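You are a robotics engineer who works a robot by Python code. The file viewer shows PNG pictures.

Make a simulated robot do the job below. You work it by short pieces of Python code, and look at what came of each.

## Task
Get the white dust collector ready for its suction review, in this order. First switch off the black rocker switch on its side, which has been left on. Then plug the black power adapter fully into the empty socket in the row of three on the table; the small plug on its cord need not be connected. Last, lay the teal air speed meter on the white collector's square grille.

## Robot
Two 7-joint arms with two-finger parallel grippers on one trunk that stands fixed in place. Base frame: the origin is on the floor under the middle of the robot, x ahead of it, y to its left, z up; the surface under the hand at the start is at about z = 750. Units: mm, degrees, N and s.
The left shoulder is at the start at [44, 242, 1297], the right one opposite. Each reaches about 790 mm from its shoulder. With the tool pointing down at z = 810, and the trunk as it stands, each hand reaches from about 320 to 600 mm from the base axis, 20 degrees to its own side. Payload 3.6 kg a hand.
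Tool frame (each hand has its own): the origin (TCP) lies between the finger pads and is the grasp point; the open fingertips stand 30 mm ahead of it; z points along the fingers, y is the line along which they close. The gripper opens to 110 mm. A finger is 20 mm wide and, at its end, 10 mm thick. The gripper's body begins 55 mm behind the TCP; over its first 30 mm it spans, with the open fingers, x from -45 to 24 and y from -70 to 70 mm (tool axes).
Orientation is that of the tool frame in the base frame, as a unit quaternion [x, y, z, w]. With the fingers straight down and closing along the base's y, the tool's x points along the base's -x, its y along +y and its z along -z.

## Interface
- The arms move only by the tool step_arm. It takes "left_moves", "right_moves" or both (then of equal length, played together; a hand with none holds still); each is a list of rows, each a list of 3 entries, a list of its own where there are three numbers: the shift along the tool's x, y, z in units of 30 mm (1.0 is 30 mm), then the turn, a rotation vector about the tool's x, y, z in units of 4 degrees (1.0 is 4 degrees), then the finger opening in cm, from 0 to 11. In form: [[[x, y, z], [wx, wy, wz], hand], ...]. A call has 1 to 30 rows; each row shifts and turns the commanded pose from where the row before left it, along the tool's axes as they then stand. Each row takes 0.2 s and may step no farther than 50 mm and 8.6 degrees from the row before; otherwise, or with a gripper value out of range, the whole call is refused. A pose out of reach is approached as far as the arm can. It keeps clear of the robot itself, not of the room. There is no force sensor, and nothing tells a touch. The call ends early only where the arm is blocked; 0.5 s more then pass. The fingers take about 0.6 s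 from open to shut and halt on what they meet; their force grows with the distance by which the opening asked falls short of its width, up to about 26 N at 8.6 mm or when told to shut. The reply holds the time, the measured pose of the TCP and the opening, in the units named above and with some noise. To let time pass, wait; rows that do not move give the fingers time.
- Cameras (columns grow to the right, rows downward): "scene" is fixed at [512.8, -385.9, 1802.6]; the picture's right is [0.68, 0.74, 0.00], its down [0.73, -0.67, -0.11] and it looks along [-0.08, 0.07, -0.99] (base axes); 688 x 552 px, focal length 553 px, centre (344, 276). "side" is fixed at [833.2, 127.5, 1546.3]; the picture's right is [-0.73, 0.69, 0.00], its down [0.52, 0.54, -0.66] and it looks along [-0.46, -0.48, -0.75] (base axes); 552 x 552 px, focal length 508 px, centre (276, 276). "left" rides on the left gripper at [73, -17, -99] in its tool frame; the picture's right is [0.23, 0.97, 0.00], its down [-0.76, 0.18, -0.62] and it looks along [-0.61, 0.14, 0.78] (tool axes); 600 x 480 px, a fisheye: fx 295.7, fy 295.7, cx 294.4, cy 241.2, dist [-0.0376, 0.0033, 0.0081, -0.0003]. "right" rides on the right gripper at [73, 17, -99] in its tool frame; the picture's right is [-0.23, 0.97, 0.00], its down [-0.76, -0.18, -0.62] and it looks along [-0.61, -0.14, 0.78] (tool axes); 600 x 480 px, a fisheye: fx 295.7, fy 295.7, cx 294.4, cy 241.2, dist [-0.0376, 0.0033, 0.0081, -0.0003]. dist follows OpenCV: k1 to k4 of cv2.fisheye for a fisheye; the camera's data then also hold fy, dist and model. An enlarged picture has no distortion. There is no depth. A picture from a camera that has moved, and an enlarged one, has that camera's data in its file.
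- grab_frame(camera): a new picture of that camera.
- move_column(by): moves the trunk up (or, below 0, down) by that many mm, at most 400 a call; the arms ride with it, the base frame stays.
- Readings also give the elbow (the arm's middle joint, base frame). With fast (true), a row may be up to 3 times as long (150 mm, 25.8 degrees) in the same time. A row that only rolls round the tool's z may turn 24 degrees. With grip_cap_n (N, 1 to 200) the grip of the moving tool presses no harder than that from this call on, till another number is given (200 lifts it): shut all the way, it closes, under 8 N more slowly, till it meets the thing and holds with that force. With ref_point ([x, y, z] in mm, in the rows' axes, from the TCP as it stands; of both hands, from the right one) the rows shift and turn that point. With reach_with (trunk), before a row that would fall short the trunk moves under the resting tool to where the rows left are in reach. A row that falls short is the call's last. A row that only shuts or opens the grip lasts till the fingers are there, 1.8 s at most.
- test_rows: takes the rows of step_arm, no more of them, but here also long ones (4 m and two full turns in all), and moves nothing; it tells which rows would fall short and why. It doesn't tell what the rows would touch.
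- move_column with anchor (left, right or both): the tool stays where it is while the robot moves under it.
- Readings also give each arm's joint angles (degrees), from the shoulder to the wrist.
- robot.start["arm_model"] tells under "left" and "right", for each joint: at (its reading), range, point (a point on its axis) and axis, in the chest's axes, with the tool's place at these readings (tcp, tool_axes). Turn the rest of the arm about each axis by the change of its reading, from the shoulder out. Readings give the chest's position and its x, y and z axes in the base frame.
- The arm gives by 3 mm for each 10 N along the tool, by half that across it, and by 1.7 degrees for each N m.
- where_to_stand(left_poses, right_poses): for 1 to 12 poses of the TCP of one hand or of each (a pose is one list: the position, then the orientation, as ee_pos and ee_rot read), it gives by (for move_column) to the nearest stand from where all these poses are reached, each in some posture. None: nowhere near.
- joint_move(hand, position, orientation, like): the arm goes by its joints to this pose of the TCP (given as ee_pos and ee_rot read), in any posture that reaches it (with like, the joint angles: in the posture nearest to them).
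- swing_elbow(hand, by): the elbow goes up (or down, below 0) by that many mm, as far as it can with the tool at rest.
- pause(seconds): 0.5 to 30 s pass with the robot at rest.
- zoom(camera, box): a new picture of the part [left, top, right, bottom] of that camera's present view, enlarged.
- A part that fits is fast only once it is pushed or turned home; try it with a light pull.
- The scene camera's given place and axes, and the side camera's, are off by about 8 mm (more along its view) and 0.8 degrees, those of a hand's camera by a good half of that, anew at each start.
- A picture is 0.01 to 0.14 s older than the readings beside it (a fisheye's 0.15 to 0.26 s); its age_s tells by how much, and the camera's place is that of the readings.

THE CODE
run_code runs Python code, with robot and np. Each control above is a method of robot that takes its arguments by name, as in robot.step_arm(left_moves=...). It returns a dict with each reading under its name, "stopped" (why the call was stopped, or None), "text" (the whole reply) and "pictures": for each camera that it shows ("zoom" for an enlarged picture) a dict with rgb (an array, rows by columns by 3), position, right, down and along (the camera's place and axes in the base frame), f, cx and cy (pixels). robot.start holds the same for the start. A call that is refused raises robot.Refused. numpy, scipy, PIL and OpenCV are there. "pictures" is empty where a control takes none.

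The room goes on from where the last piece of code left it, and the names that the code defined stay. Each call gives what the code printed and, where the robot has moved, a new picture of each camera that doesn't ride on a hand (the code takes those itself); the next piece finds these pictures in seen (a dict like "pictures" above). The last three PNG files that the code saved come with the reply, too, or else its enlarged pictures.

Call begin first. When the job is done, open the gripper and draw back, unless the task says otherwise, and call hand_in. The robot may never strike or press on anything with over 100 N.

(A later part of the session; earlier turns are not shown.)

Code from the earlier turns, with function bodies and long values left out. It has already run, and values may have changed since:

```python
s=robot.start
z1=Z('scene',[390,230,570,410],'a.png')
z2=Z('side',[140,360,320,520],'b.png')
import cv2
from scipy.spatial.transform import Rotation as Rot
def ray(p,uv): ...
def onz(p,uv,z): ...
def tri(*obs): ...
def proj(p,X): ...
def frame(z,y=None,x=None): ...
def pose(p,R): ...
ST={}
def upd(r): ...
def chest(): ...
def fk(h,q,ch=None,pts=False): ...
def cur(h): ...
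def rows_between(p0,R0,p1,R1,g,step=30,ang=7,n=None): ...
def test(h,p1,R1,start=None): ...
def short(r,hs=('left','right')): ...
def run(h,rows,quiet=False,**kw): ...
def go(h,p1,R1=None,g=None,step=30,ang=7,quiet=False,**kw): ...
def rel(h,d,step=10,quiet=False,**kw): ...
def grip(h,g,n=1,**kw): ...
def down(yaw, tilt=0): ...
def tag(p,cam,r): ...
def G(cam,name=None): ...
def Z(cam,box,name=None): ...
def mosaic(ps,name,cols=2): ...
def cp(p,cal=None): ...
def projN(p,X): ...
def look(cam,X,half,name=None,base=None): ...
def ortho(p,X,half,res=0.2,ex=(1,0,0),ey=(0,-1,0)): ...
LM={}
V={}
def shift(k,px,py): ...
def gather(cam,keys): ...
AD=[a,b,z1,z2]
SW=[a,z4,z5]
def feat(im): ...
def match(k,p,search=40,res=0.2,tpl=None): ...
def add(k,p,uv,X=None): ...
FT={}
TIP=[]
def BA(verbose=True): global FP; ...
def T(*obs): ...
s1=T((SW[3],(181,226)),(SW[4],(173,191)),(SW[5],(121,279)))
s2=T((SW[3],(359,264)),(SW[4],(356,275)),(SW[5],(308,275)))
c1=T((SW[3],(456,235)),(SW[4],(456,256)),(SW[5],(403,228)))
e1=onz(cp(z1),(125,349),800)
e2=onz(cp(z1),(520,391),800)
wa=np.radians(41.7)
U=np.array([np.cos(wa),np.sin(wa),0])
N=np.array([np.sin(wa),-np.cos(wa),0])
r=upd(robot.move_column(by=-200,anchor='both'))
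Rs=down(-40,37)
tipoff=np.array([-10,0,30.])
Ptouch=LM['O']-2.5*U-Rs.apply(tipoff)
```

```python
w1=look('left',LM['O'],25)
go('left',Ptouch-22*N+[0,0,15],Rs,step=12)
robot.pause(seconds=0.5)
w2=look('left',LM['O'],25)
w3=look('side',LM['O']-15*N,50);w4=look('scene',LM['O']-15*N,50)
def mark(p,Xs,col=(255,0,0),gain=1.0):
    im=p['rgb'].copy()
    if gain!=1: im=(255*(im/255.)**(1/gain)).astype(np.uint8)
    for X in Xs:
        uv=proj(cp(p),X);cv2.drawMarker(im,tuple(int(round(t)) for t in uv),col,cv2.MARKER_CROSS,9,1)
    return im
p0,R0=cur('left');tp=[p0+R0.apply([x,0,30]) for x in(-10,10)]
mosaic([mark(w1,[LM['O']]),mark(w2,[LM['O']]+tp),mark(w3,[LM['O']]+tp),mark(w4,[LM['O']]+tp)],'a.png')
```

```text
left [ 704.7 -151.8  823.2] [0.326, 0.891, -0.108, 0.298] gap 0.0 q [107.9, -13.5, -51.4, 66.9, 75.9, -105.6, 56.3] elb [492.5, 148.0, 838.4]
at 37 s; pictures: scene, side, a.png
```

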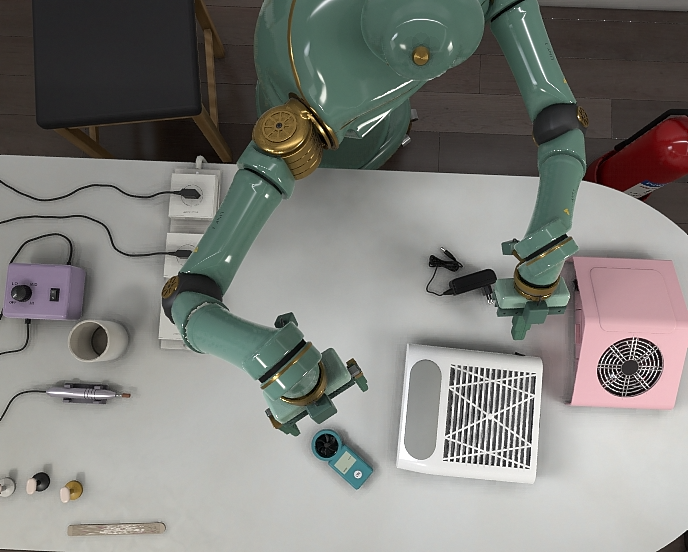

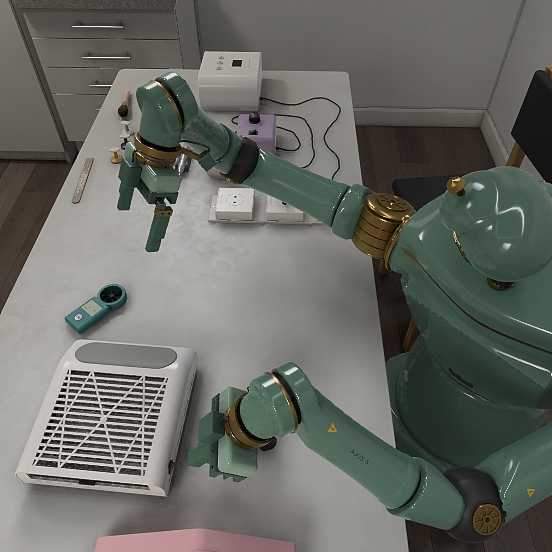

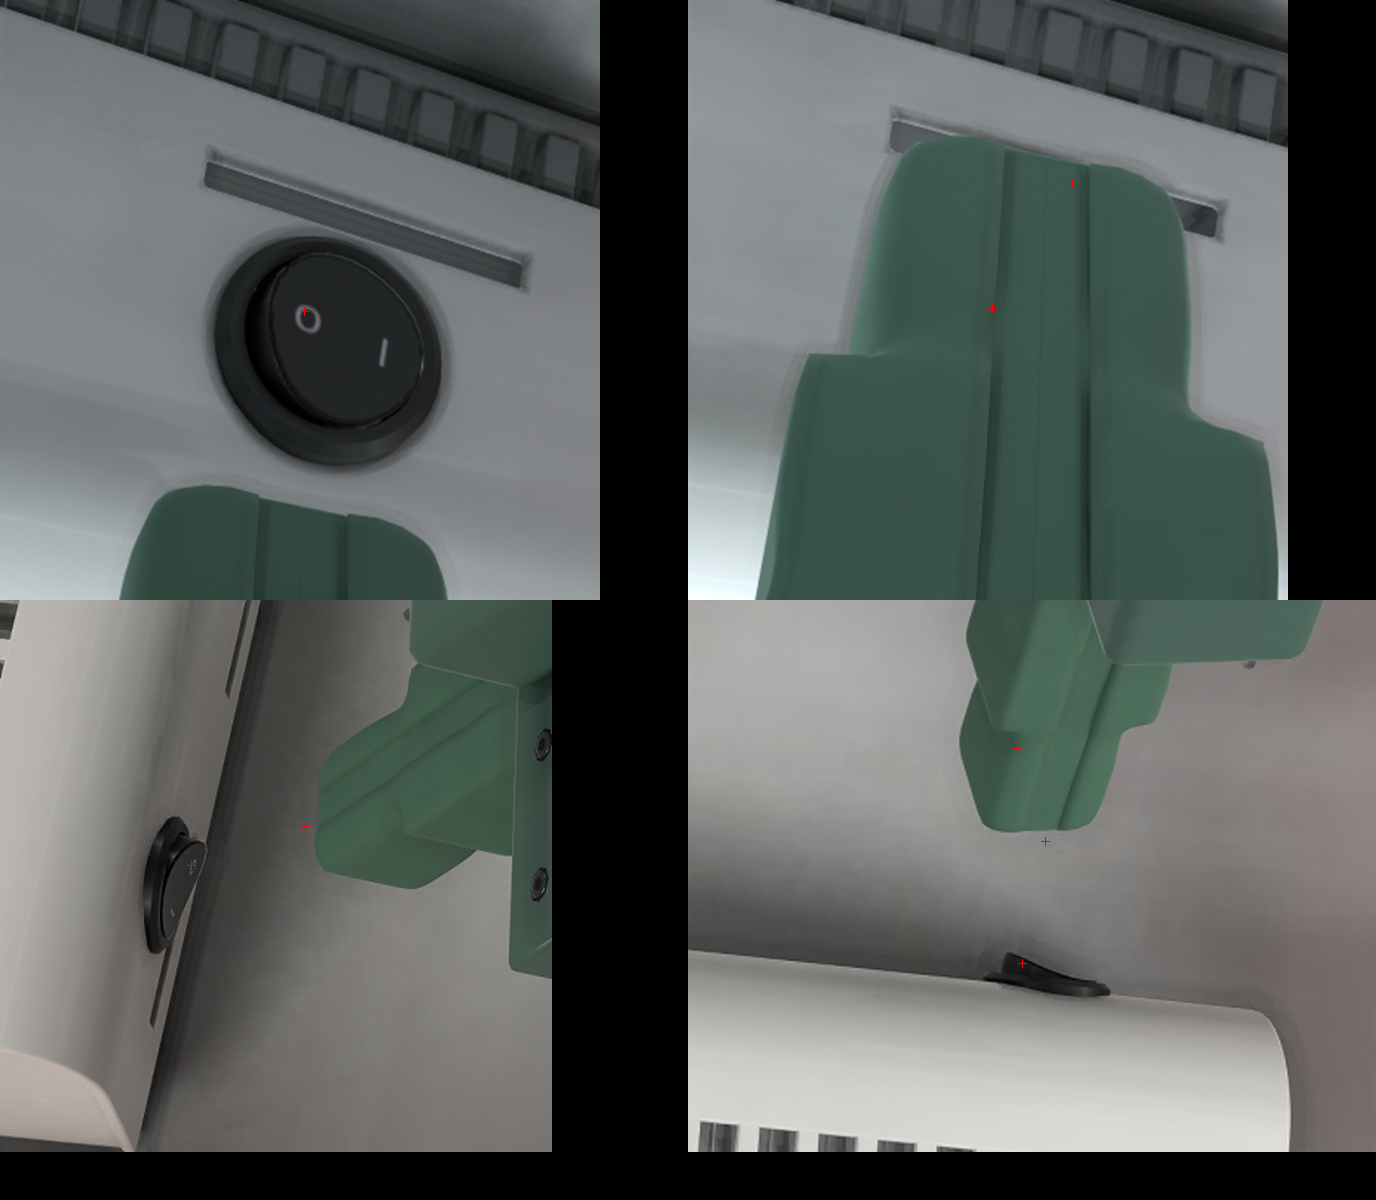

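```python
MNT={}
for h in('left','right'):
    p=s['pictures'][h];R0=Rot.from_quat(s[h+'_ee_rot'])
    print(h,R0.inv().apply(p['position']-np.array(s[h+'_ee_pos'])),R0.inv().apply([p['right'],p['down'],p['along']]).round(3).tolist())
print(cur('left')[0],w2['position'])
for i in range(5):
    r=upd(robot.pause(seconds=0.5));p=G('left');p0,R0=cur('left')
    print(p0,ST['left_ee_rot'],p['position'],R0.inv().apply(p['position']-p0),p['along'].tolist(),ST['chest position'])
```

```text
left [ 70.34 -18.46 -99.2 ] [[0.226, 0.974, -0.001], [-0.762, 0.176, -0.624], [-0.607, 0.142, 0.782]]
right [ 73.66  17.45 -96.89] [[-0.228, 0.974, -0.0], [-0.759, -0.178, -0.626], [-0.609, -0.143, 0.78]]
[ 704.7 -151.8  823.2] [604.  -89.1 856.5]
[ 704.6 -151.7  823.6] [0.326, 0.891, -0.108, 0.298] [604.  -89.1 856.6] [ 73.86 -16.97 -96.88] [0.8221, -0.5075, -0.258] [182.3, -0.0, 896.2]
[ 704.6 -151.7  823.6] [0.326, 0.891, -0.108, 0.298] [604.  -89.1 856.6] [ 73.86 -16.97 -96.88] [0.8221, -0.5076, -0.258] [182.3, -0.0, 896.2]
[ 704.6 -151.7  823.5] [0.326, 0.891, -0.108, 0.298] [604.  -89.1 856.5] [ 73.86 -16.97 -96.88] [0.8221, -0.5076, -0.258] [182.3, -0.0, 896.2]
[ 704.6 -151.7  823.5] [0.326, 0.891, -0.108, 0.298] [604.  -89.1 856.5] [ 73.86 -16.97 -96.88] [0.8221, -0.5076, -0.258] [182.3, -0.0, 896.2]
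[ 704.6 -151.7  823.5] [0.326, 0.891, -0.108, 0.298] [604.  -89.1 856.5] [ 73.86 -16.97 -96.88] [0.8221, -0.5076, -0.2581] [182.3, -0.0, 896.2]
at 39 s; pictures: scene, side
```

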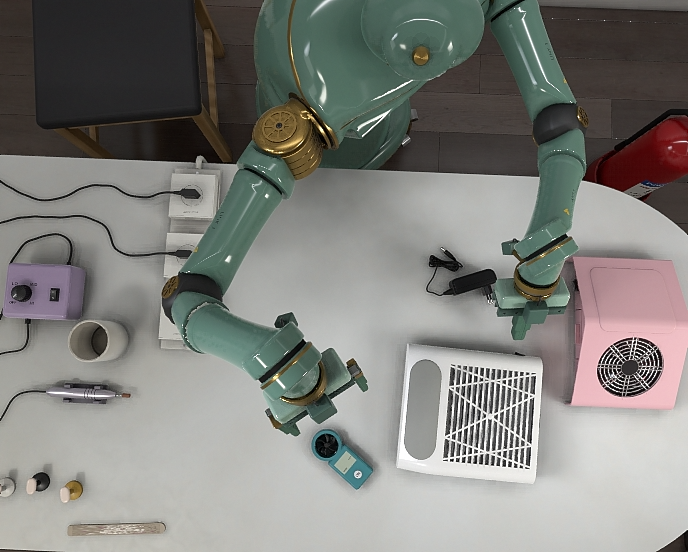

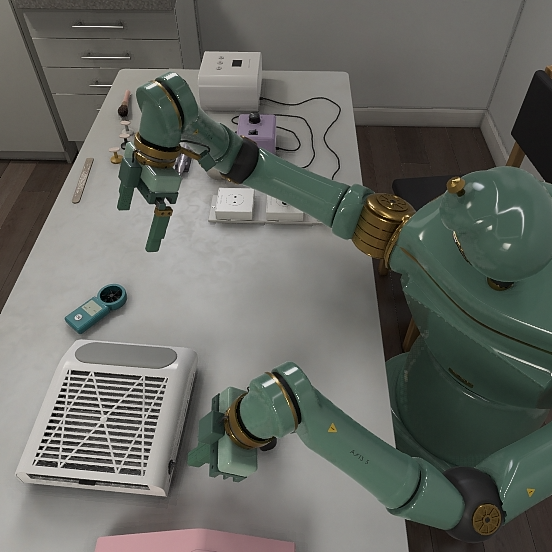

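```python
seenp=set()
allp=[p for k in V for p in V[k]]+AD+SW+list(FT.values())+[w1,w2]
for h in('left','right'):
  for p in allp:
    if p and p.get('cam')==h:
        p0,R0=p['tool'];key=tuple(p0)
        if key in seenp: continue
        seenp.add(key)
        e=R0.inv().apply(p['position']-p0)-[73,-17 if h=='left' else 17,-99]
        print(h,p0,'tool',e,'base',R0.apply(e),R0.inv().apply(p['along']).round(4).tolist())
for h in('left','right'):
    print(h,fk(h,ST[h+'_joint angles'])[0],cur(h)[0])
```

```text
left [559.5 -81.5 962.1] tool [-0.62  0.11  2.16] base [ 1.11 -1.17 -1.57] [-0.6078, 0.1448, 0.7807]
left [ 598.2 -128.7  929. ] tool [-1.53 -0.45  2.74] base [ 2.22 -1.81 -1.35] [-0.6066, 0.1421, 0.7822]
left [ 529.8 -169.5  938.7] tool [-1.17  1.85  0.9 ] base [ 2.23 -0.72 -0.32] [-0.6059, 0.1441, 0.7824]
left [ 478.6   62.5 1020.9] tool [-1.25  0.73  2.67] base [ 1.98 -0.49 -2.25] [-0.6088, 0.1408, 0.7807]
left [ 700.9 -148.1  856.3] tool [-1.87 -0.74  1.04] base [ 1.14 -1.93  0.31] [-0.6065, 0.1429, 0.7821]
left [ 704.7 -151.8  823.2] tool [0.79 0.04 1.8 ] base [ 0.37 -0.26 -1.91] [-0.6084, 0.1418, 0.7809]
right [ 479.  -379.9 1019.8] tool [1.17 0.88 0.83] base [-1.    0.88 -1.02] [-0.6062, -0.1434, 0.7824]
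right [ 449.7 -500.8  980.3] tool [ 1.7  -0.14  0.49] base [-1.39  0.63 -0.91] [-0.6079, -0.1409, 0.7814]
right [ 372.3 -518.4  939.9] tool [ 1.06 -1.52  1.38] base [-1.65  0.68 -1.47] [-0.6056, -0.1414, 0.7831]
right [ 598.4 -429.4  949.3] tool [ 1.28 -0.93  0.74] base [-1.1  -0.76 -1.13] [-0.607, -0.1427, 0.7818]
right [ 640.7 -301.2  960.7] tool [-0.42  1.22  0.41] base [-0.15  1.32 -0.24] [-0.6076, -0.1441, 0.781]
right [ 449.8 -447.5  999. ] tool [ 1.25 -2.1   1.58] base [-0.97 -2.08 -1.79] [-0.6065, -0.1393, 0.7828]
left [ 703.73 -151.51  824.1 ] [ 704.6 -151.7  823.5]
right [ 559.06 -481.05  981.17] [ 559.9 -480.6  979.1]
at 39 s; pictures: none, as the robot has not moved
```

```python
def camR(p): return Rot.from_matrix(np.c_[p['right'],p['down'],p['along']])
allp=[p for p in allp if p]
for h in('left','right'):
    d={}
    for p in allp:
        if p.get('cam')==h: d[tuple(p['tool'][0])]=(p['tool'][1].inv()*camR(p)).as_quat()
    Rm=Rot.from_quat(list(d.values())).mean();print(h,Rm.as_matrix().T.round(4).tolist(),[round(np.degrees((Rm.inv()*Rot.from_quat(q)).magnitude()),2) for q in d.values()])
    MNT[h]=(np.array([73,-17 if h=='left' else 17,-99.]),Rm)
def toolfrom(p):
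    m,Rm=MNT[p['cam']];R=camR(p)*Rm.inv();return p['position']-R.apply(m),R
for p in allp:
    if p.get('cam') in MNT: p['read']=p.get('read',p['tool']);p['tool']=toolfrom(p)
def tag(p,cam,r):
    p['cam']=cam
    if cam in MNT: p['tool']=toolfrom(p)
    return p
def true(h): return G(h)['tool']
TIP=[(t[0],t[0]['tool'])+t[2:] for t in TIP]
add('O',w1,(307.5,319));add('I',w1,(384,352))
tl=w2['tool']
TIP+=[(w2,tl,0,1,0,(1048-688,158)),(w3,tl,0,-1,0,(319,803-600)),(w4,tl,0,-1,0,(1040-688,830-600))]
BA()
print(true('left')[0],fk('left',ST['left_joint angles'])[0],true('right')[0],fk('right',ST['right_joint angles'])[0])
```

```text
left [[0.2284, 0.9736, -0.0003], [-0.7609, 0.1783, -0.6239], [-0.6073, 0.1427, 0.7815]] [np.float64(0.13), np.float64(0.07), np.float64(0.13), np.float64(0.17), np.float64(0.13), np.float64(0.09)]
right [[-0.2276, 0.9738, 0.0002], [-0.7616, -0.1779, -0.6232], [-0.6068, -0.1419, 0.7821]] [np.float64(0.11), np.float64(0.1), np.float64(0.12), np.float64(0.05), np.float64(0.16), np.float64(0.16)]
scene [-3.19 -1.03  1.42 -0.37  0.18 -0.08] sd [6.05 4.61 1.62 0.25 0.33 0.08]
side [-2.39  7.08 -2.63  0.06 -0.11  0.14] sd [2.92 1.55 3.01 0.16 0.21 0.08]
left [ 6.33  3.02 -2.59  0.28 -0.49  0.08] sd [0.41 0.25 0.65 0.08 0.07 0.07]
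right [ 1.84  0.26 -2.71 -0.48 -0.2   0.04] sd [0.44 0.3  0.63 0.07 0.08 0.07]
I [ 750.36 -178.72  787.82] sd [0.65 0.54 0.89]
O [ 743.39 -182.77  787.73] sd [0.65 0.55 0.89]
btn [ 707.25 -544.41  769.27] sd [0.55 0.56 0.86]
disp [ 676.4  -547.24  767.56] sd [0.52 0.55 0.87]
file [ 530.59 -881.53  753.03] sd [0.77 1.78 1.53]
grille [ 783.08 -300.47  816.08] sd [0.56 0.44 0.92]
pinL [ 649.15 -150.71  761.2 ] sd [0.47 0.47 0.99]
pinU [ 648.61 -151.2   781.68] sd [0.4  0.33 0.76]
sock [ 279.15 -588.87  782.46] sd [1.   1.49 2.59]
FP [ 9.8   0.94 29.1   0.01] rms 0.7640097757882421 [('I', 101, 'left', 1.61), ('O', 105, 'left', 1.5), ('O', 101, 'left', 1.49), ('btn', 5, 'right', 1.47), ('I', 105, 'left', 1.44), ('sock', 2, 'right', 1.3), ('disp', 5, 'right', 1.21), ('pinU', 104, 'right', 1.21), ('O', 103, 'side', 1.17), ('I', 103, 'side', 1.12)]
[('tip', 1, -1, 'left', 0.08), ('tip', -1, -1, 'left', 0.09), ('tip', 1, 1, 'left', 0.05), ('tip', -1, 1, 'left', 0.27), ('tip', 1, -1, 'right', 0.07), ('tip', -1, -1, 'right', 0.2), ('tip', 1, 1, 'right', 0.09), ('tip', -1, 1, 'right', 0.16), ('tip', 1, 0, 'left', 0.15), ('tip', -1, 0, 'side', 0.56), ('tip', -1, 0, 'scene', 0.22)]
[ 705.04 -152.19  821.44] [ 703.73 -151.51  824.1 ] [ 558.89 -481.71  978.54] [ 559.06 -481.05  981.17]
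at 39 s; pictures: none, as the robot has not moved
```

```python
tip,e=T((w3,(319,203)),(w4,(352,230)));Of,e2=T((w3,(192,266.5)),(w4,(338,361)))
print(tip,e,Of,e2,LM['O'])
d=Of-2.5*U-tip;print(d@U,d@N,d[2])
rel('left',d-6*N,step=6);upd(robot.pause(seconds=0.5))
def swlook(name='a.png'):
    w3=look('side',LM['O']-5*N,40);w4=look('scene',LM['O']-5*N,40)
    mosaic([w3,w4],name);return w3,w4
w5,w6=swlook()
```

```text
[ 724.28 -168.59  805.2 ] [0.1, 0.1] [ 743.27 -182.3   785.86] [0.2, 0.2] [ 743.39 -182.77  787.73]
2.5653121156339918 22.871350665605743 -19.335360630843525
left [ 716.7 -163.   803. ] [0.327, 0.89, -0.108, 0.298] gap 0.0 q [107.5, -15.6, -52.1, 60.8, 72.3, -99.8, 51.4] elb [491.0, 135.0, 837.0]
at 41 s; pictures: scene, side, a.png
```

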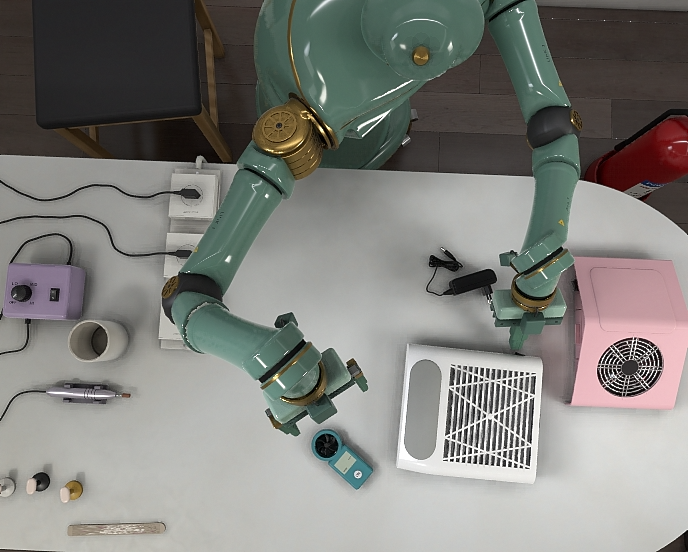

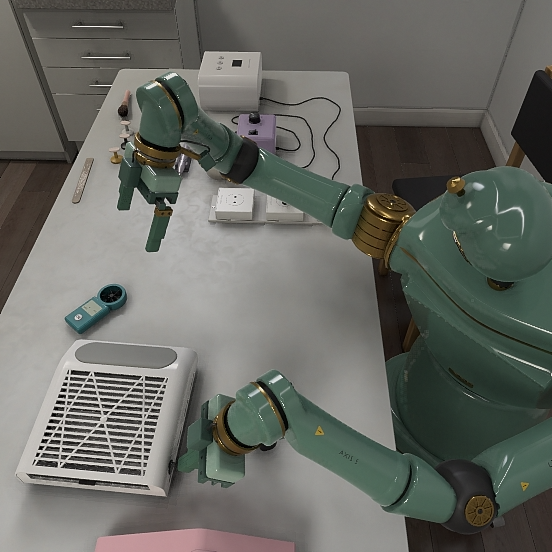

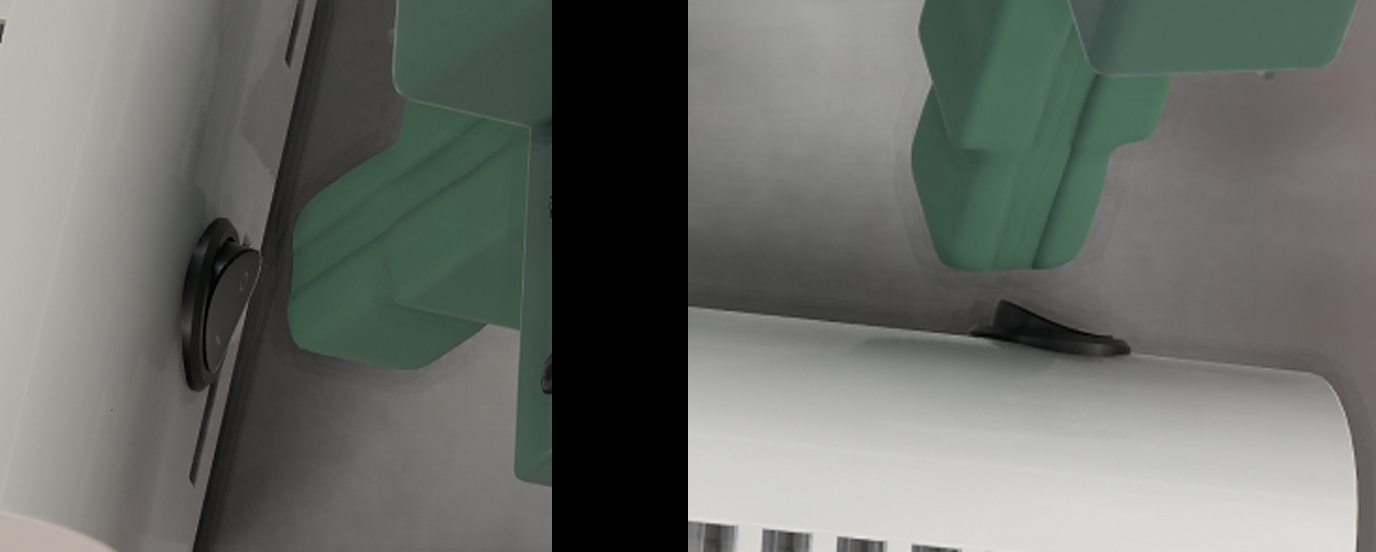

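```python
rel('left',7.5*N+[0,0,0.7],step=1.5);upd(robot.pause(seconds=0.5))
w7,w8=swlook()
```

```text
left [ 721.5 -168.6  804.5] [0.327, 0.89, -0.108, 0.297] gap 0.0 q [108.6, -17.1, -51.9, 57.2, 71.7, -97.9, 49.6] elb [489.2, 128.6, 844.3]
at 43 s; pictures: scene, side, a.png
```

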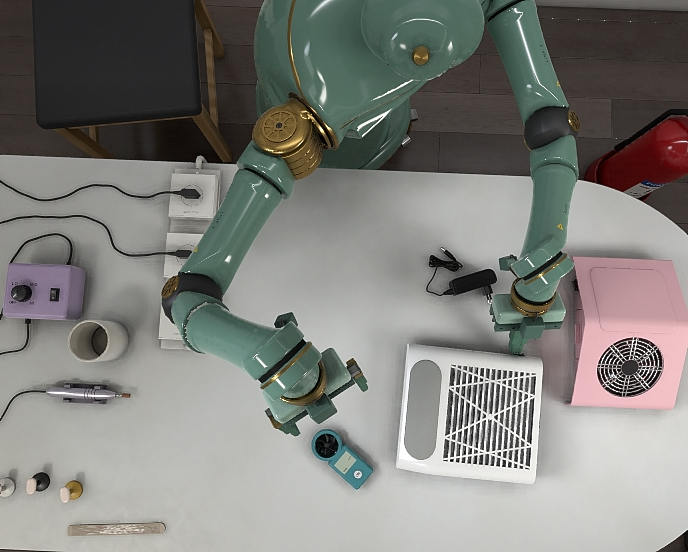

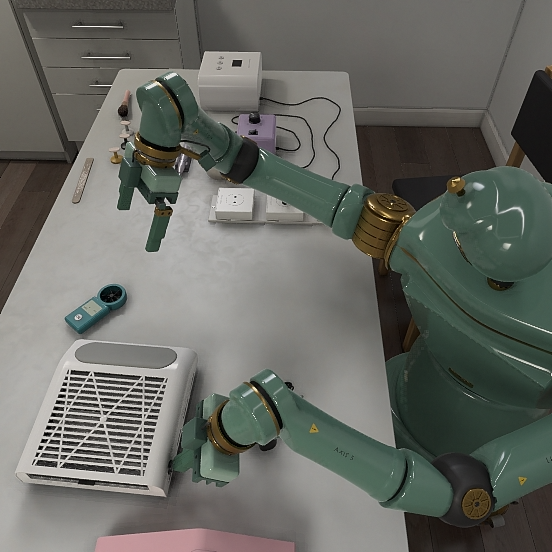

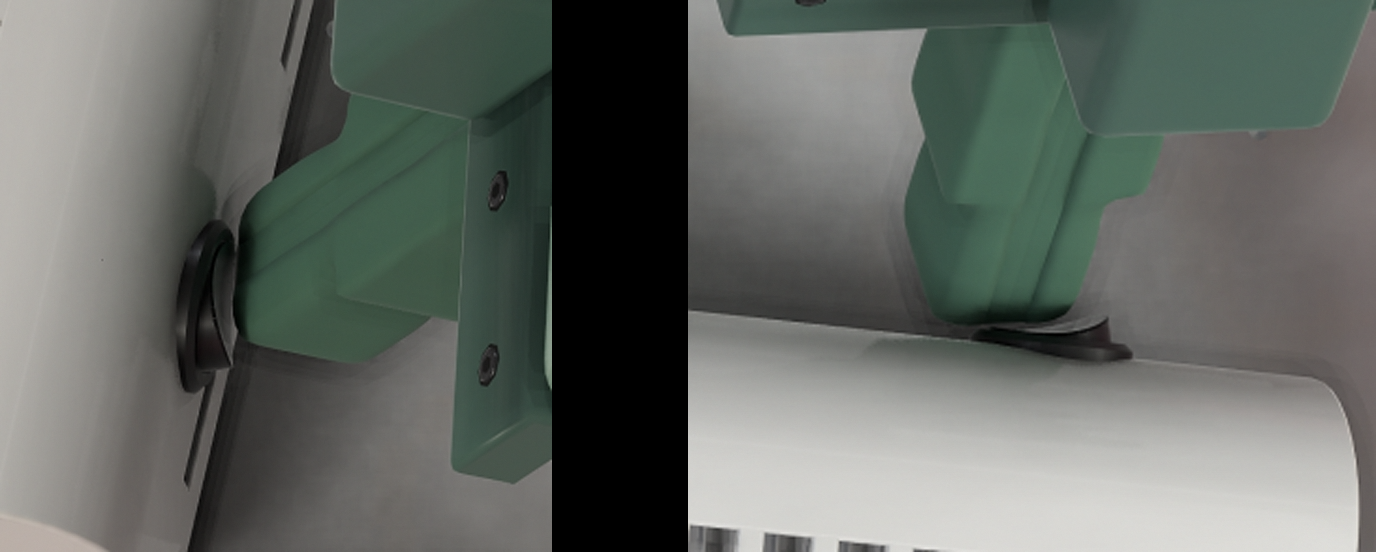

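```python
rel('left',-20*N,step=7);rel('left',-5*N+[0,0,50],step=17);upd(robot.pause(seconds=0.5))
w9=look('left',LM['O'],25);w10=look('side',LM['O'],40);w11=look('scene',LM['O'],40)
mosaic([w9,w10,w11],'a.png',3)
go('left',[640,-90,940],Rs,g=8)
```

```text
left [ 707.9 -155.8  801.6] [0.326, 0.89, -0.108, 0.299] gap 0.0 q [105.9, -13.6, -52.2, 66.1, 73.3, -102.7, 54.4] elb [493.9, 146.6, 830.9]
left [ 706.3 -148.8  854.2] [0.326, 0.89, -0.108, 0.299] gap 0.0 q [111.6, -14.6, -48.7, 64.4, 78.7, -108.6, 56.4] elb [496.6, 142.7, 860.8]
left [639.3 -93.1 939.4] [0.324, 0.892, -0.107, 0.297] gap 80.2 q [119.3, -5.1, -47.2, 84.1, 103.8, -130.4, 80.4] elb [511.7, 191.0, 900.3]
at 47 s; pictures: scene, side
```

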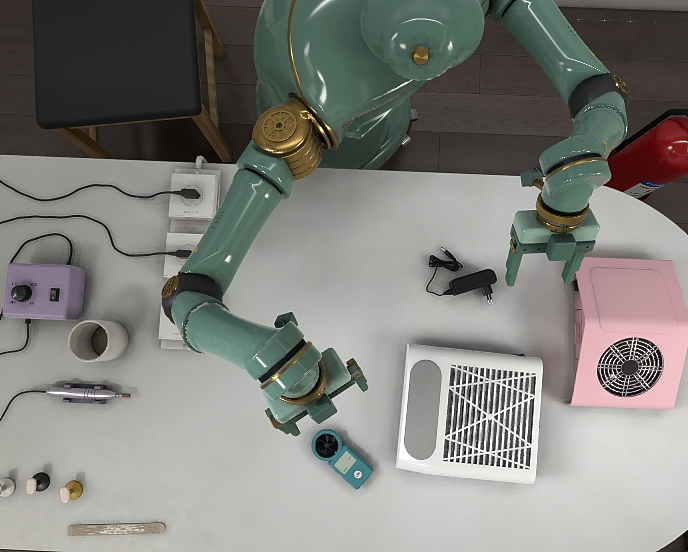

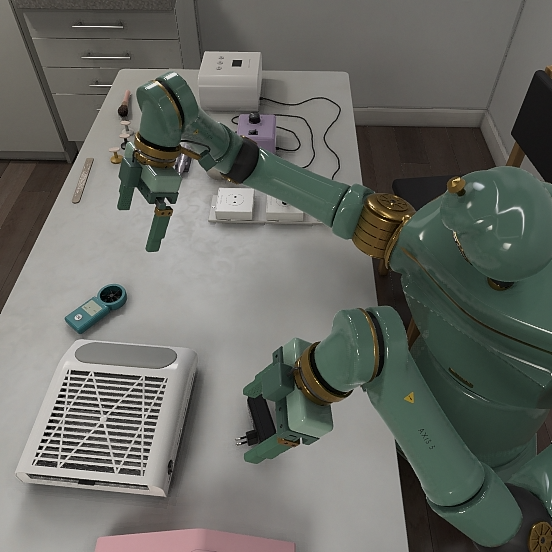

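```python
mosaic([w9,w10,w11],'a.png',3)
za=look('scene',[612,-172,775],55)
def gam(im,g=2.0): return (255*(im/255.)**(1/g)).astype(np.uint8)
mosaic([gam(za['rgb']),gam(AD[4]['rgb']),gam(AD[6]['rgb']),gam(AD[7]['rgb'])],'b.png',2)
```

```text
at 47 s; pictures: b.png
```

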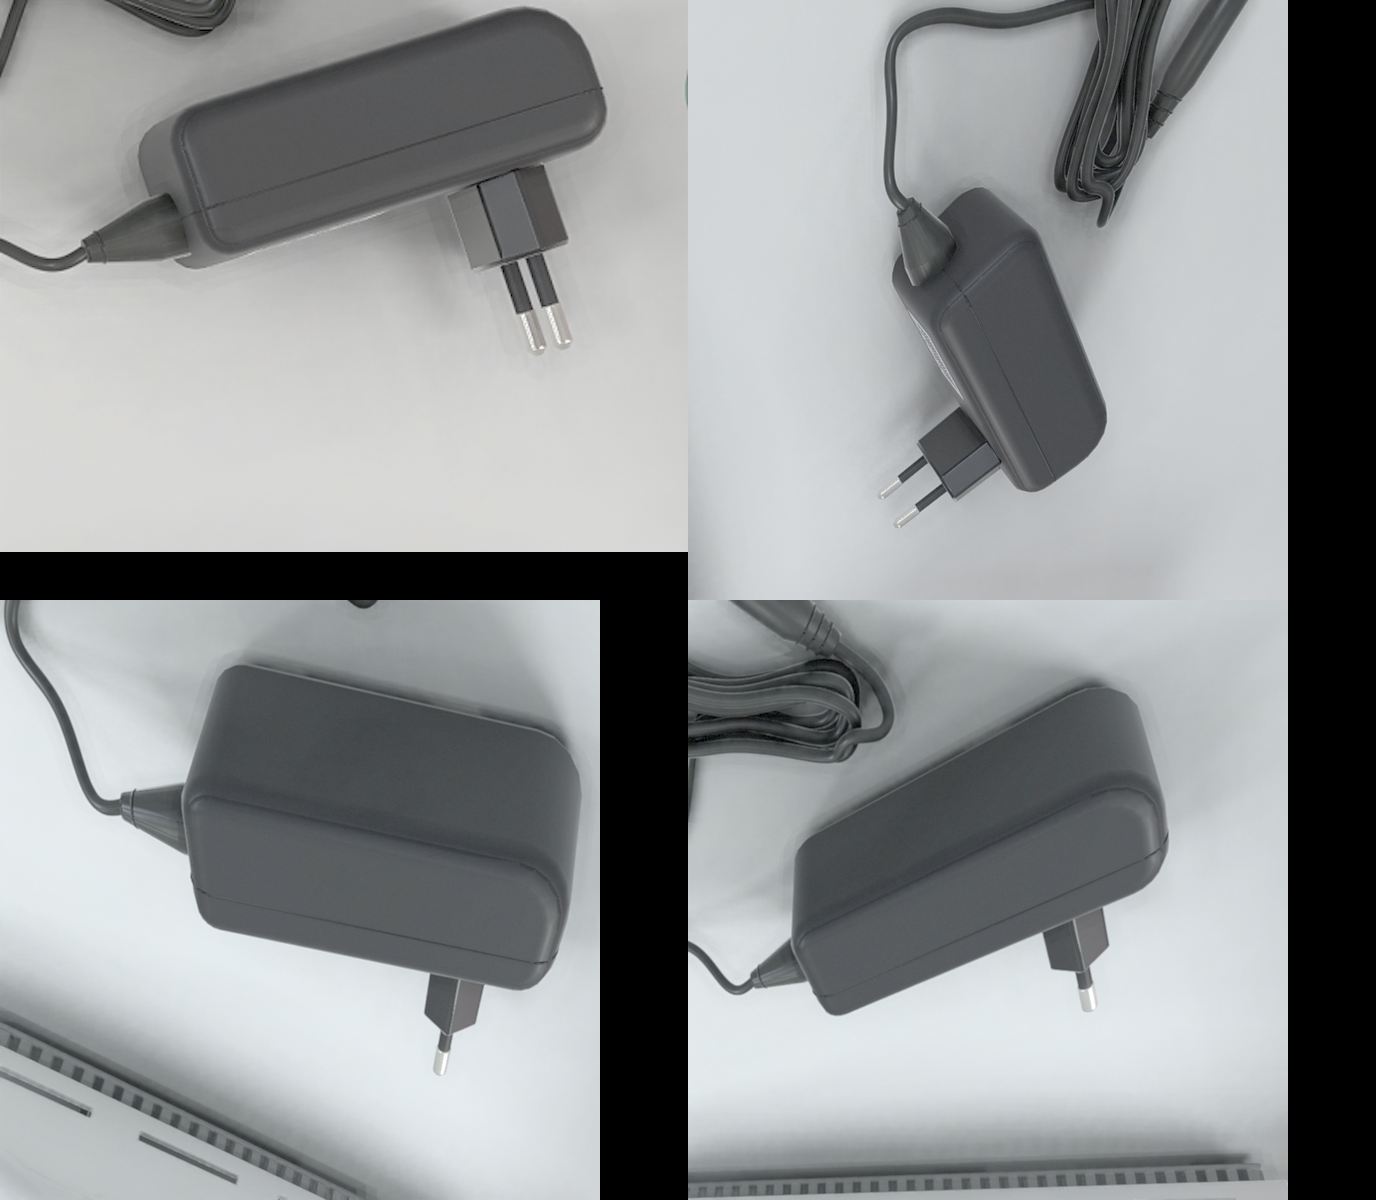

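```python
mosaic([w9,w10,w11],'sw_check.png',3)
pu=onz(cp(za),(565,349),782);print('pinU',pu)
l1=onz(cp(za),(206,209),794);l2=onz(cp(za),(585,93),794);ang=np.degrees(np.arctan2(*(l2-l1)[[1,0]]));print('long axis',ang)
ax=(l2-l1)/np.linalg.norm(l2-l1);az=np.array([ax[1],-ax[0],0]);ay=np.cross(az,ax);print(ax,ay,az)
PA=np.array([pu[0],pu[1],772.5])
for nm,uv,z in(('backedge',(300,69),791),('frontedge',(330,216),791),('cordend',(176,170),791),('plugend',(601,88),791),('nose end top',(517,259),790),('nose root',(497,175),790),('relief tip',(88,248),772.5),('pin metal',(556,305),782)):
    X=onz(cp(za),uv,z)-PA;print(nm,X@ax,X@az)
print('seam',T((za,(500,118)),(za,(500,118.01)))[1] if 0 else '')
print('nose apex',T((za,(540,250)),(AD[4],(957-688,499)),(AD[6],(453,1035-600)),(AD[7],(1083-688,972-600))))
def boxlines(x0,x1,y0,y1,z0,z1):
    c=[np.array([x,y,z]) for x in(x0,x1) for y in(y0,y1) for z in(z0,z1)]
    return [(c[i],c[j]) for i in range(8) for j in range(i+1,8) if bin(i^j).count('1')==1]
DIM=dict(x0=-68,x1=16.5,w=22.5,zf=-36.5,zb=-66)
def adlines():
    d=DIM
    return boxlines(d['x0'],d['x1'],-d['w'],d['w'],d['zb'],d['zf'])+[(np.array([0,y,0]),np.array([0,y,-19])) for y in(-9.5,9.5)]
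def overlay(p,lines,g=1.8,col=(255,0,0)):
    im=gam(p['rgb'],g).copy();q=cp(p)
    for A_,B_ in lines:
        uv=projN(q,np.linspace(A_,B_,8));cv2.polylines(im,[np.round(uv*16).astype(np.int32)],False,col,1,cv2.LINE_AA,4)
    return im
def tf(lines,P,R): return [(P+R.apply(a),P+R.apply(b)) for a,b in lines]
RA=Rot.from_matrix(np.c_[ax,ay,az])
mosaic([overlay(p,tf(adlines(),PA,RA)) for p in(za,AD[4],AD[6],z2)],'ad_fit.png')
```

```text
pinU [ 649.89 -152.25  782.  ]
long axis 64.2438607874935
[0.43 0.9  0.  ] [-0.  0.  1.] [ 0.9  -0.43  0.  ]
backedge -33.50812782946442 -65.33700253870154
frontedge -36.864456679916465 -37.0806836394602
cordend -62.000826045477396 -53.90486719760356
plugend 19.91312900707011 -45.21505604521583
nose end top -5.3788103580361915 -19.007390238039005
nose root -3.9285359370300506 -35.25962277641379
relief tip -79.06371030489211 -45.04675692740572
pin metal 1.0352752503959772 -8.45895064856376
seam 
nose apex (array([ 631.99, -142.91,  789.12]), [1.3, 1.1, 1.3, 0.8])
at 47 s; pictures: ad_fit.png
```

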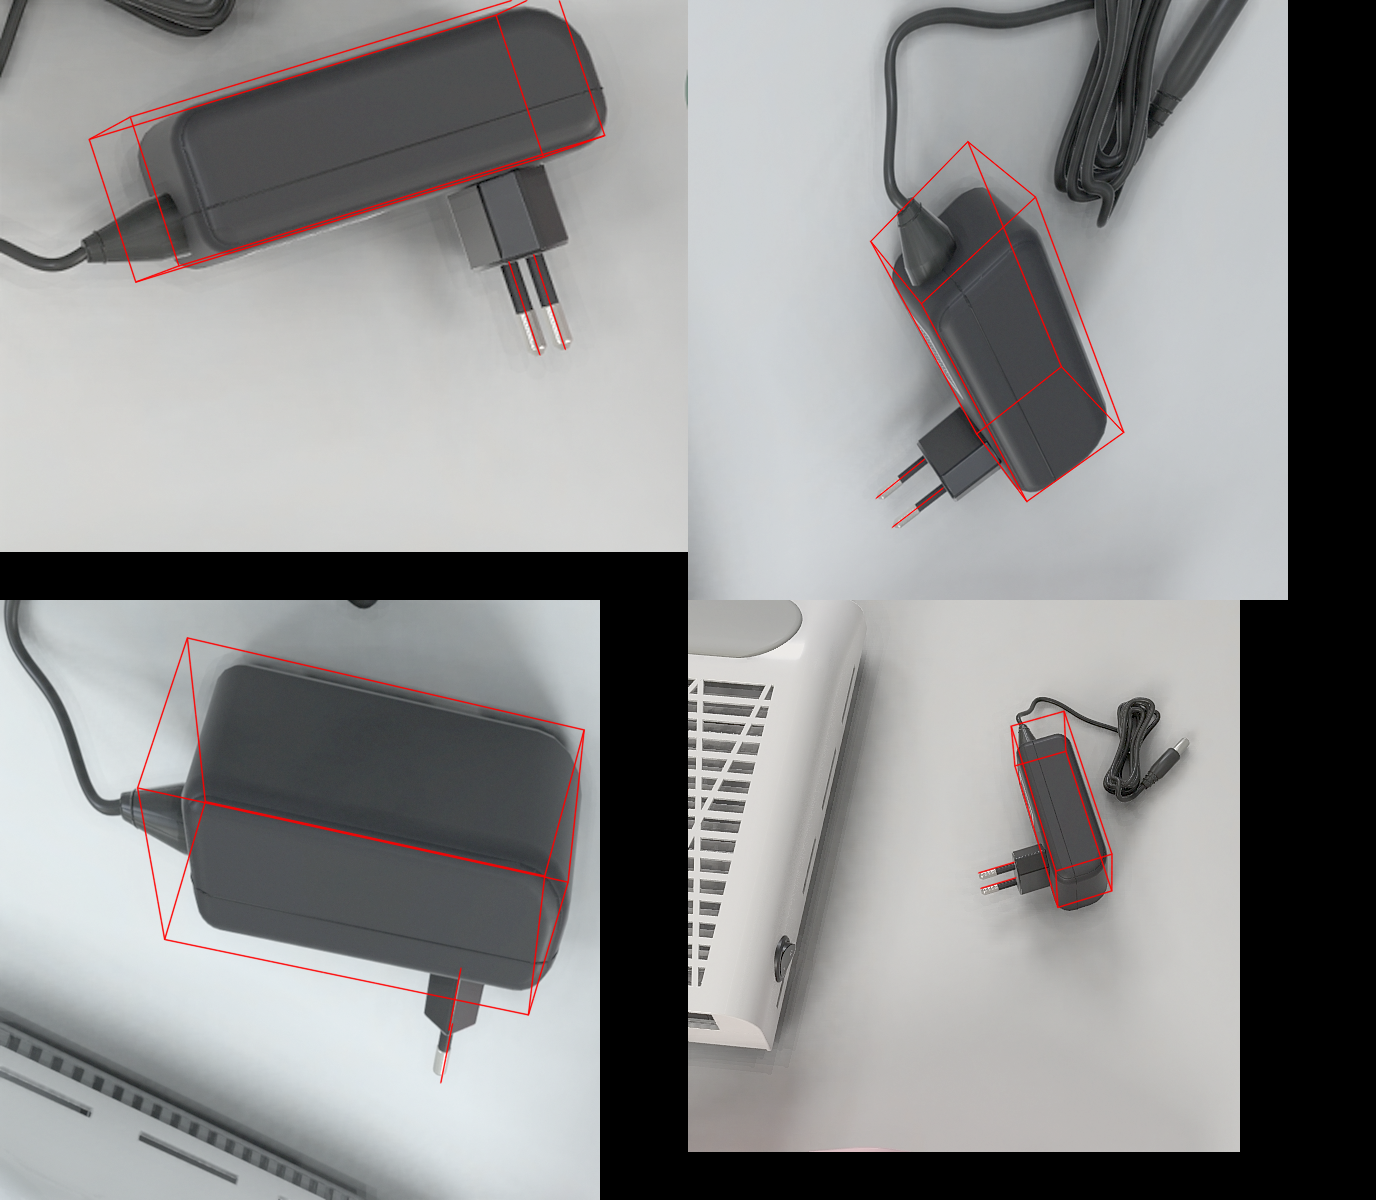

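```python
mosaic([w9,w10,w11],'sw_check2.png',2)
DIM=dict(x0=-62,x1=19.5,w=22.5,zf=-37,zb=-65.5)
def leftinA(phi):
    f=np.radians(phi);return frame([np.sin(f),-np.cos(f),0],y=[0,0,1])
for phi in(0,10,20):
    RL=RA*leftinA(phi);Pg=PA+RA.apply([-42,8,-51.2])-RL.apply([0,0,16.5])
    print(phi,Pg,RL.as_matrix().T.round(2).tolist())
    print(test('left',Pg+[0,0,90],RL));print(test('left',Pg,RL))
    print(robot.where_to_stand(left_poses=[pose(Pg,RL),pose(Pg+[0,0,150],RL)])['text'])
```

```text
0 [ 585.53 -167.83  797.  ] [[0.43, 0.9, -0.0], [0.9, -0.43, 0.0], [0.0, -0.0, -1.0]]
left hand would fall short: row 10 (row 10: joint 2 at its end (1 is at the shoulder); short by 9.0 mm and 7.0 degrees; no clear posture reaches the last pose from here; it does with the tool turned by [-6.0, -14.0, 0.0] degrees about the base axes; with reach_with the robot looks for a place from which the rows are in reach)
every row is in reach
by: None
10 [ 584.28 -170.41  796.75] [[0.43, 0.89, 0.17], [0.9, -0.43, 0.0], [0.08, 0.16, -0.98]]
left hand would fall short: row 10, 11 (row 10: joint 2 at its end (1 is at the shoulder); short by 10.0 mm and 7.0 degrees; no clear posture reaches the last pose from here; it does with the tool turned by [-13.0, -27.0, -5.0] degrees about the base axes; with reach_with the robot looks for a place from which the rows are in reach)
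left hand would fall short: row 10, 11 (row 10: joint 2 at its end (1 is at the shoulder); short by 4.0 mm and 2.0 degrees; no clear posture reaches the last pose from here; it does with the tool turned by [-6.0, -13.0, -3.0] degrees about the base axes; with reach_with the robot looks for a place from which the rows are in reach)
by: None
20 [ 583.08 -172.91  796.  ] [[0.41, 0.85, 0.34], [0.9, -0.43, 0.0], [0.15, 0.31, -0.94]]
left hand would fall short: row 8, 9, 10, 11 (row 8: joint 2 at its end (1 is at the shoulder); short by 4.0 mm and 3.0 degrees; no clear posture reaches the last pose from here; it does with the tool turned by [-12.0, -25.0, -10.0] degrees about the base axes; with reach_with the robot looks for a place from which the rows are in reach)
left hand would fall short: row 9, 10, 11 (row 9: joint 2 at its end (1 is at the shoulder); short by 9.0 mm and 5.0 degrees; no clear posture reaches the last pose from here; it does with the tool turned by [-14.0, -4.0, -4.0] degrees about the base axes; with reach_with the robot looks for a place from which the rows are in reach)
by: None
at 47 s; pictures: scene, side, sw_check2.png
```

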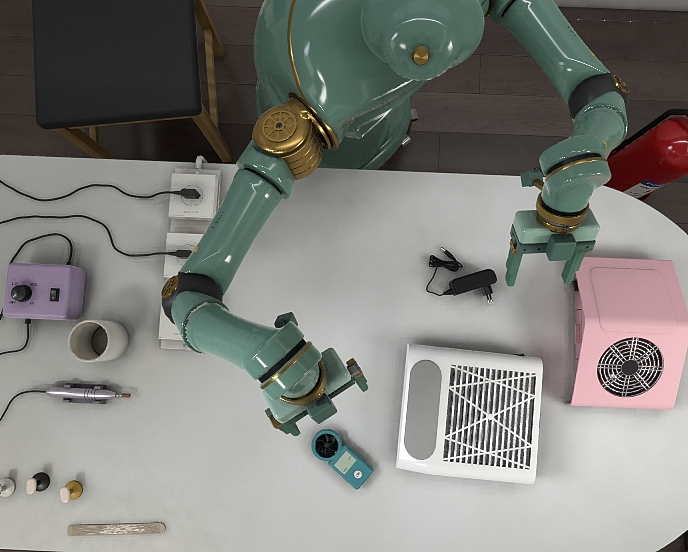

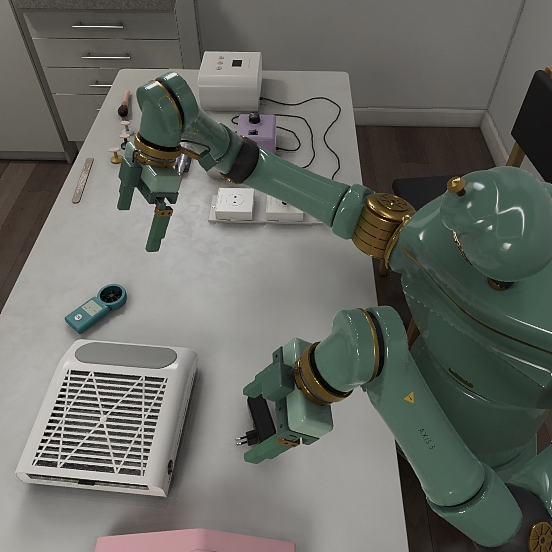

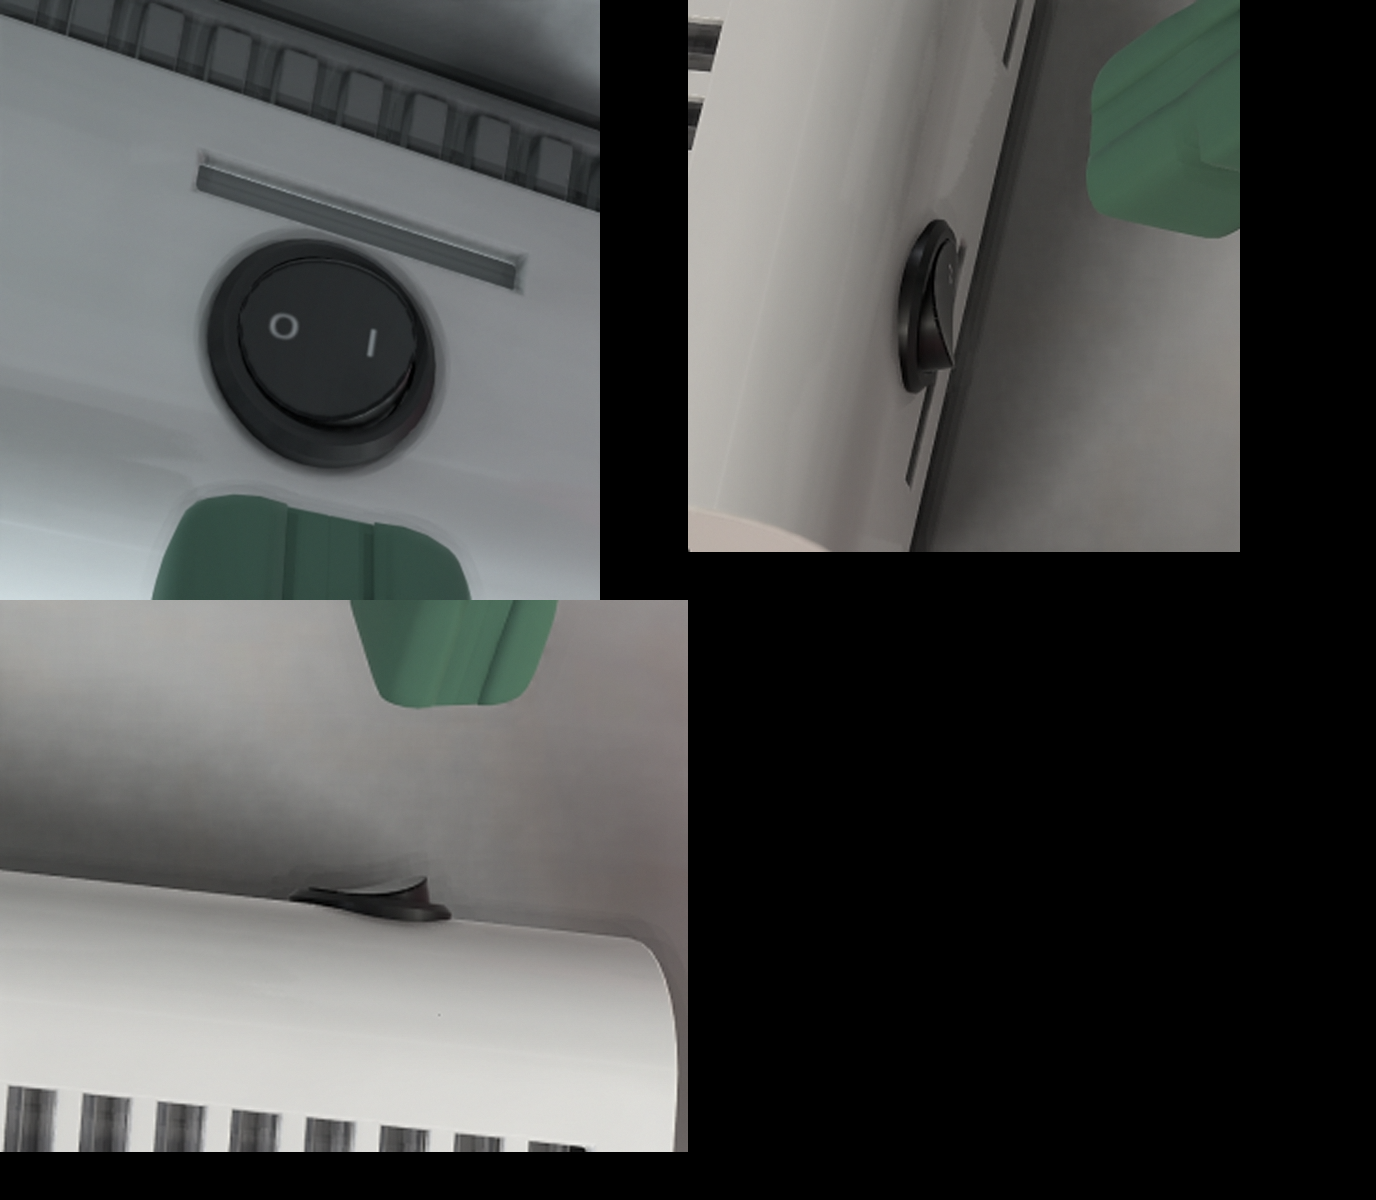

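```python
RL=RA*leftinA(0);Pg=PA+RA.apply([-42,24.5,-51.2])
for dz in(20,40,60): print(dz,test('left',Pg+[0,0,dz],RL)[:120])
L_A=(np.array([-42,24.5,-51.2]),leftinA(0))
def rightinA(t):
    t=np.radians(t);R=frame([-np.sin(t),0,np.cos(t)],y=[0,1,0])
    return np.array([0,0,-51.])-R.apply([0,0,15]),R
def handover(C,roll=45,yaw=0,pitch=0,t=10):
    r=np.radians(roll)
    Ra=Rot.from_euler('z',yaw,degrees=True)*Rot.from_euler('y',-pitch,degrees=True)*frame([0,np.sin(r),-np.cos(r)],x=[-1,0,0])
    Pa=np.array(C,float)-Ra.apply([-20,0,-51]);pr,Rr=rightinA(t)
    return (Pa+Ra.apply(L_A[0]),Ra*L_A[1]),(Pa+Ra.apply(pr),Ra*Rr),(Pa,Ra)
def test2(l,r,n=20):
    return robot.test_rows(left_moves=rows_between(*cur('left'),l[0],l[1],3,n=n),right_moves=rows_between(*cur('right'),r[0],r[1],6.5,n=n))['text']
for C in([520,-60,930],[560,-80,930]):
    for pitch in(0,20):
        l,r,_=handover(C,45,-10,pitch)
        print(C,pitch,robot.where_to_stand(left_poses=[pose(*l)],right_poses=[pose(*r)])['text'],test2(l,r)[:500])
```

```text
20 every row is in reach
40 every row is in reach
60 left hand would fall short: row 10 (row 10: joint 2 at its end (1 is at the shoulder); short by 4.0 mm and 3.0 degrees; 
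[520, -60, 930] 0 by: 0.0 every row is in reach
[520, -60, 930] 20 by: 0.0 every row is in reach
[560, -80, 930] 0 by: 0.0 every row is in reach
[560, -80, 930] 20 by: 0.0 every row is in reach
at 47 s; pictures: scene, side
```

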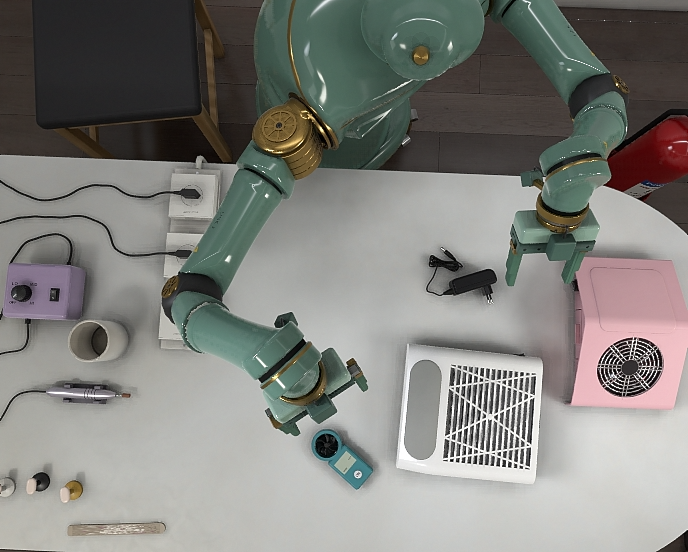

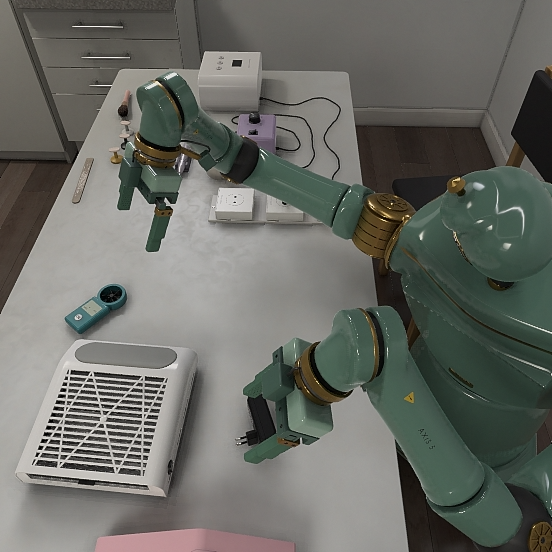

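```python
Rpre=RA*leftinA(-15)
print(test('left',Pg+[0,0,75]+10*ax,Rpre))
go('left',Pg+[0,0,75]+10*ax,Rpre,g=4.6)
go('left',Pg+[0,0,38],RL,step=12,ang=4);upd(robot.pause(seconds=0.5))
g1=look('left',PA+RA.apply([-30,15,-51]),55);g2=look('side',PA+RA.apply([-30,25,-51]),70)
def fingerlines(gap):
    return boxlines(-10,10,gap/2,gap/2+10,0,30)+boxlines(-10,10,-gap/2-10,-gap/2,0,30)
pt,Rt=true('left');print(RA.inv().apply(pt-PA),(RL.inv()*Rt).as_rotvec(degrees=True))
mosaic([overlay(p,tf(adlines(),PA,RA)+tf(fingerlines(46),pt-[0,0,38],Rt)) for p in(g1,g2)],'pre.png')
```

```text
every row is in reach
left [ 590.1 -158.6  874. ] [0.839, 0.528, -0.112, 0.068] gap 46.0 q [127.4, -20.0, -56.0, 48.7, 136.8, -137.2, 7.3] elb [482.3, 113.1, 929.9]
left [ 586.3 -166.8  832.8] [0.846, 0.534, 0.001, 0.003] gap 46.0 q [140.2, -23.5, -90.0, 44.7, 149.0, -119.9, -5.4] elb [456.0, 90.3, 979.9]
[-41.47  59.72 -50.63] [-0.22 -0.04 -0.14]
at 52 s; pictures: scene, side, pre.png
```

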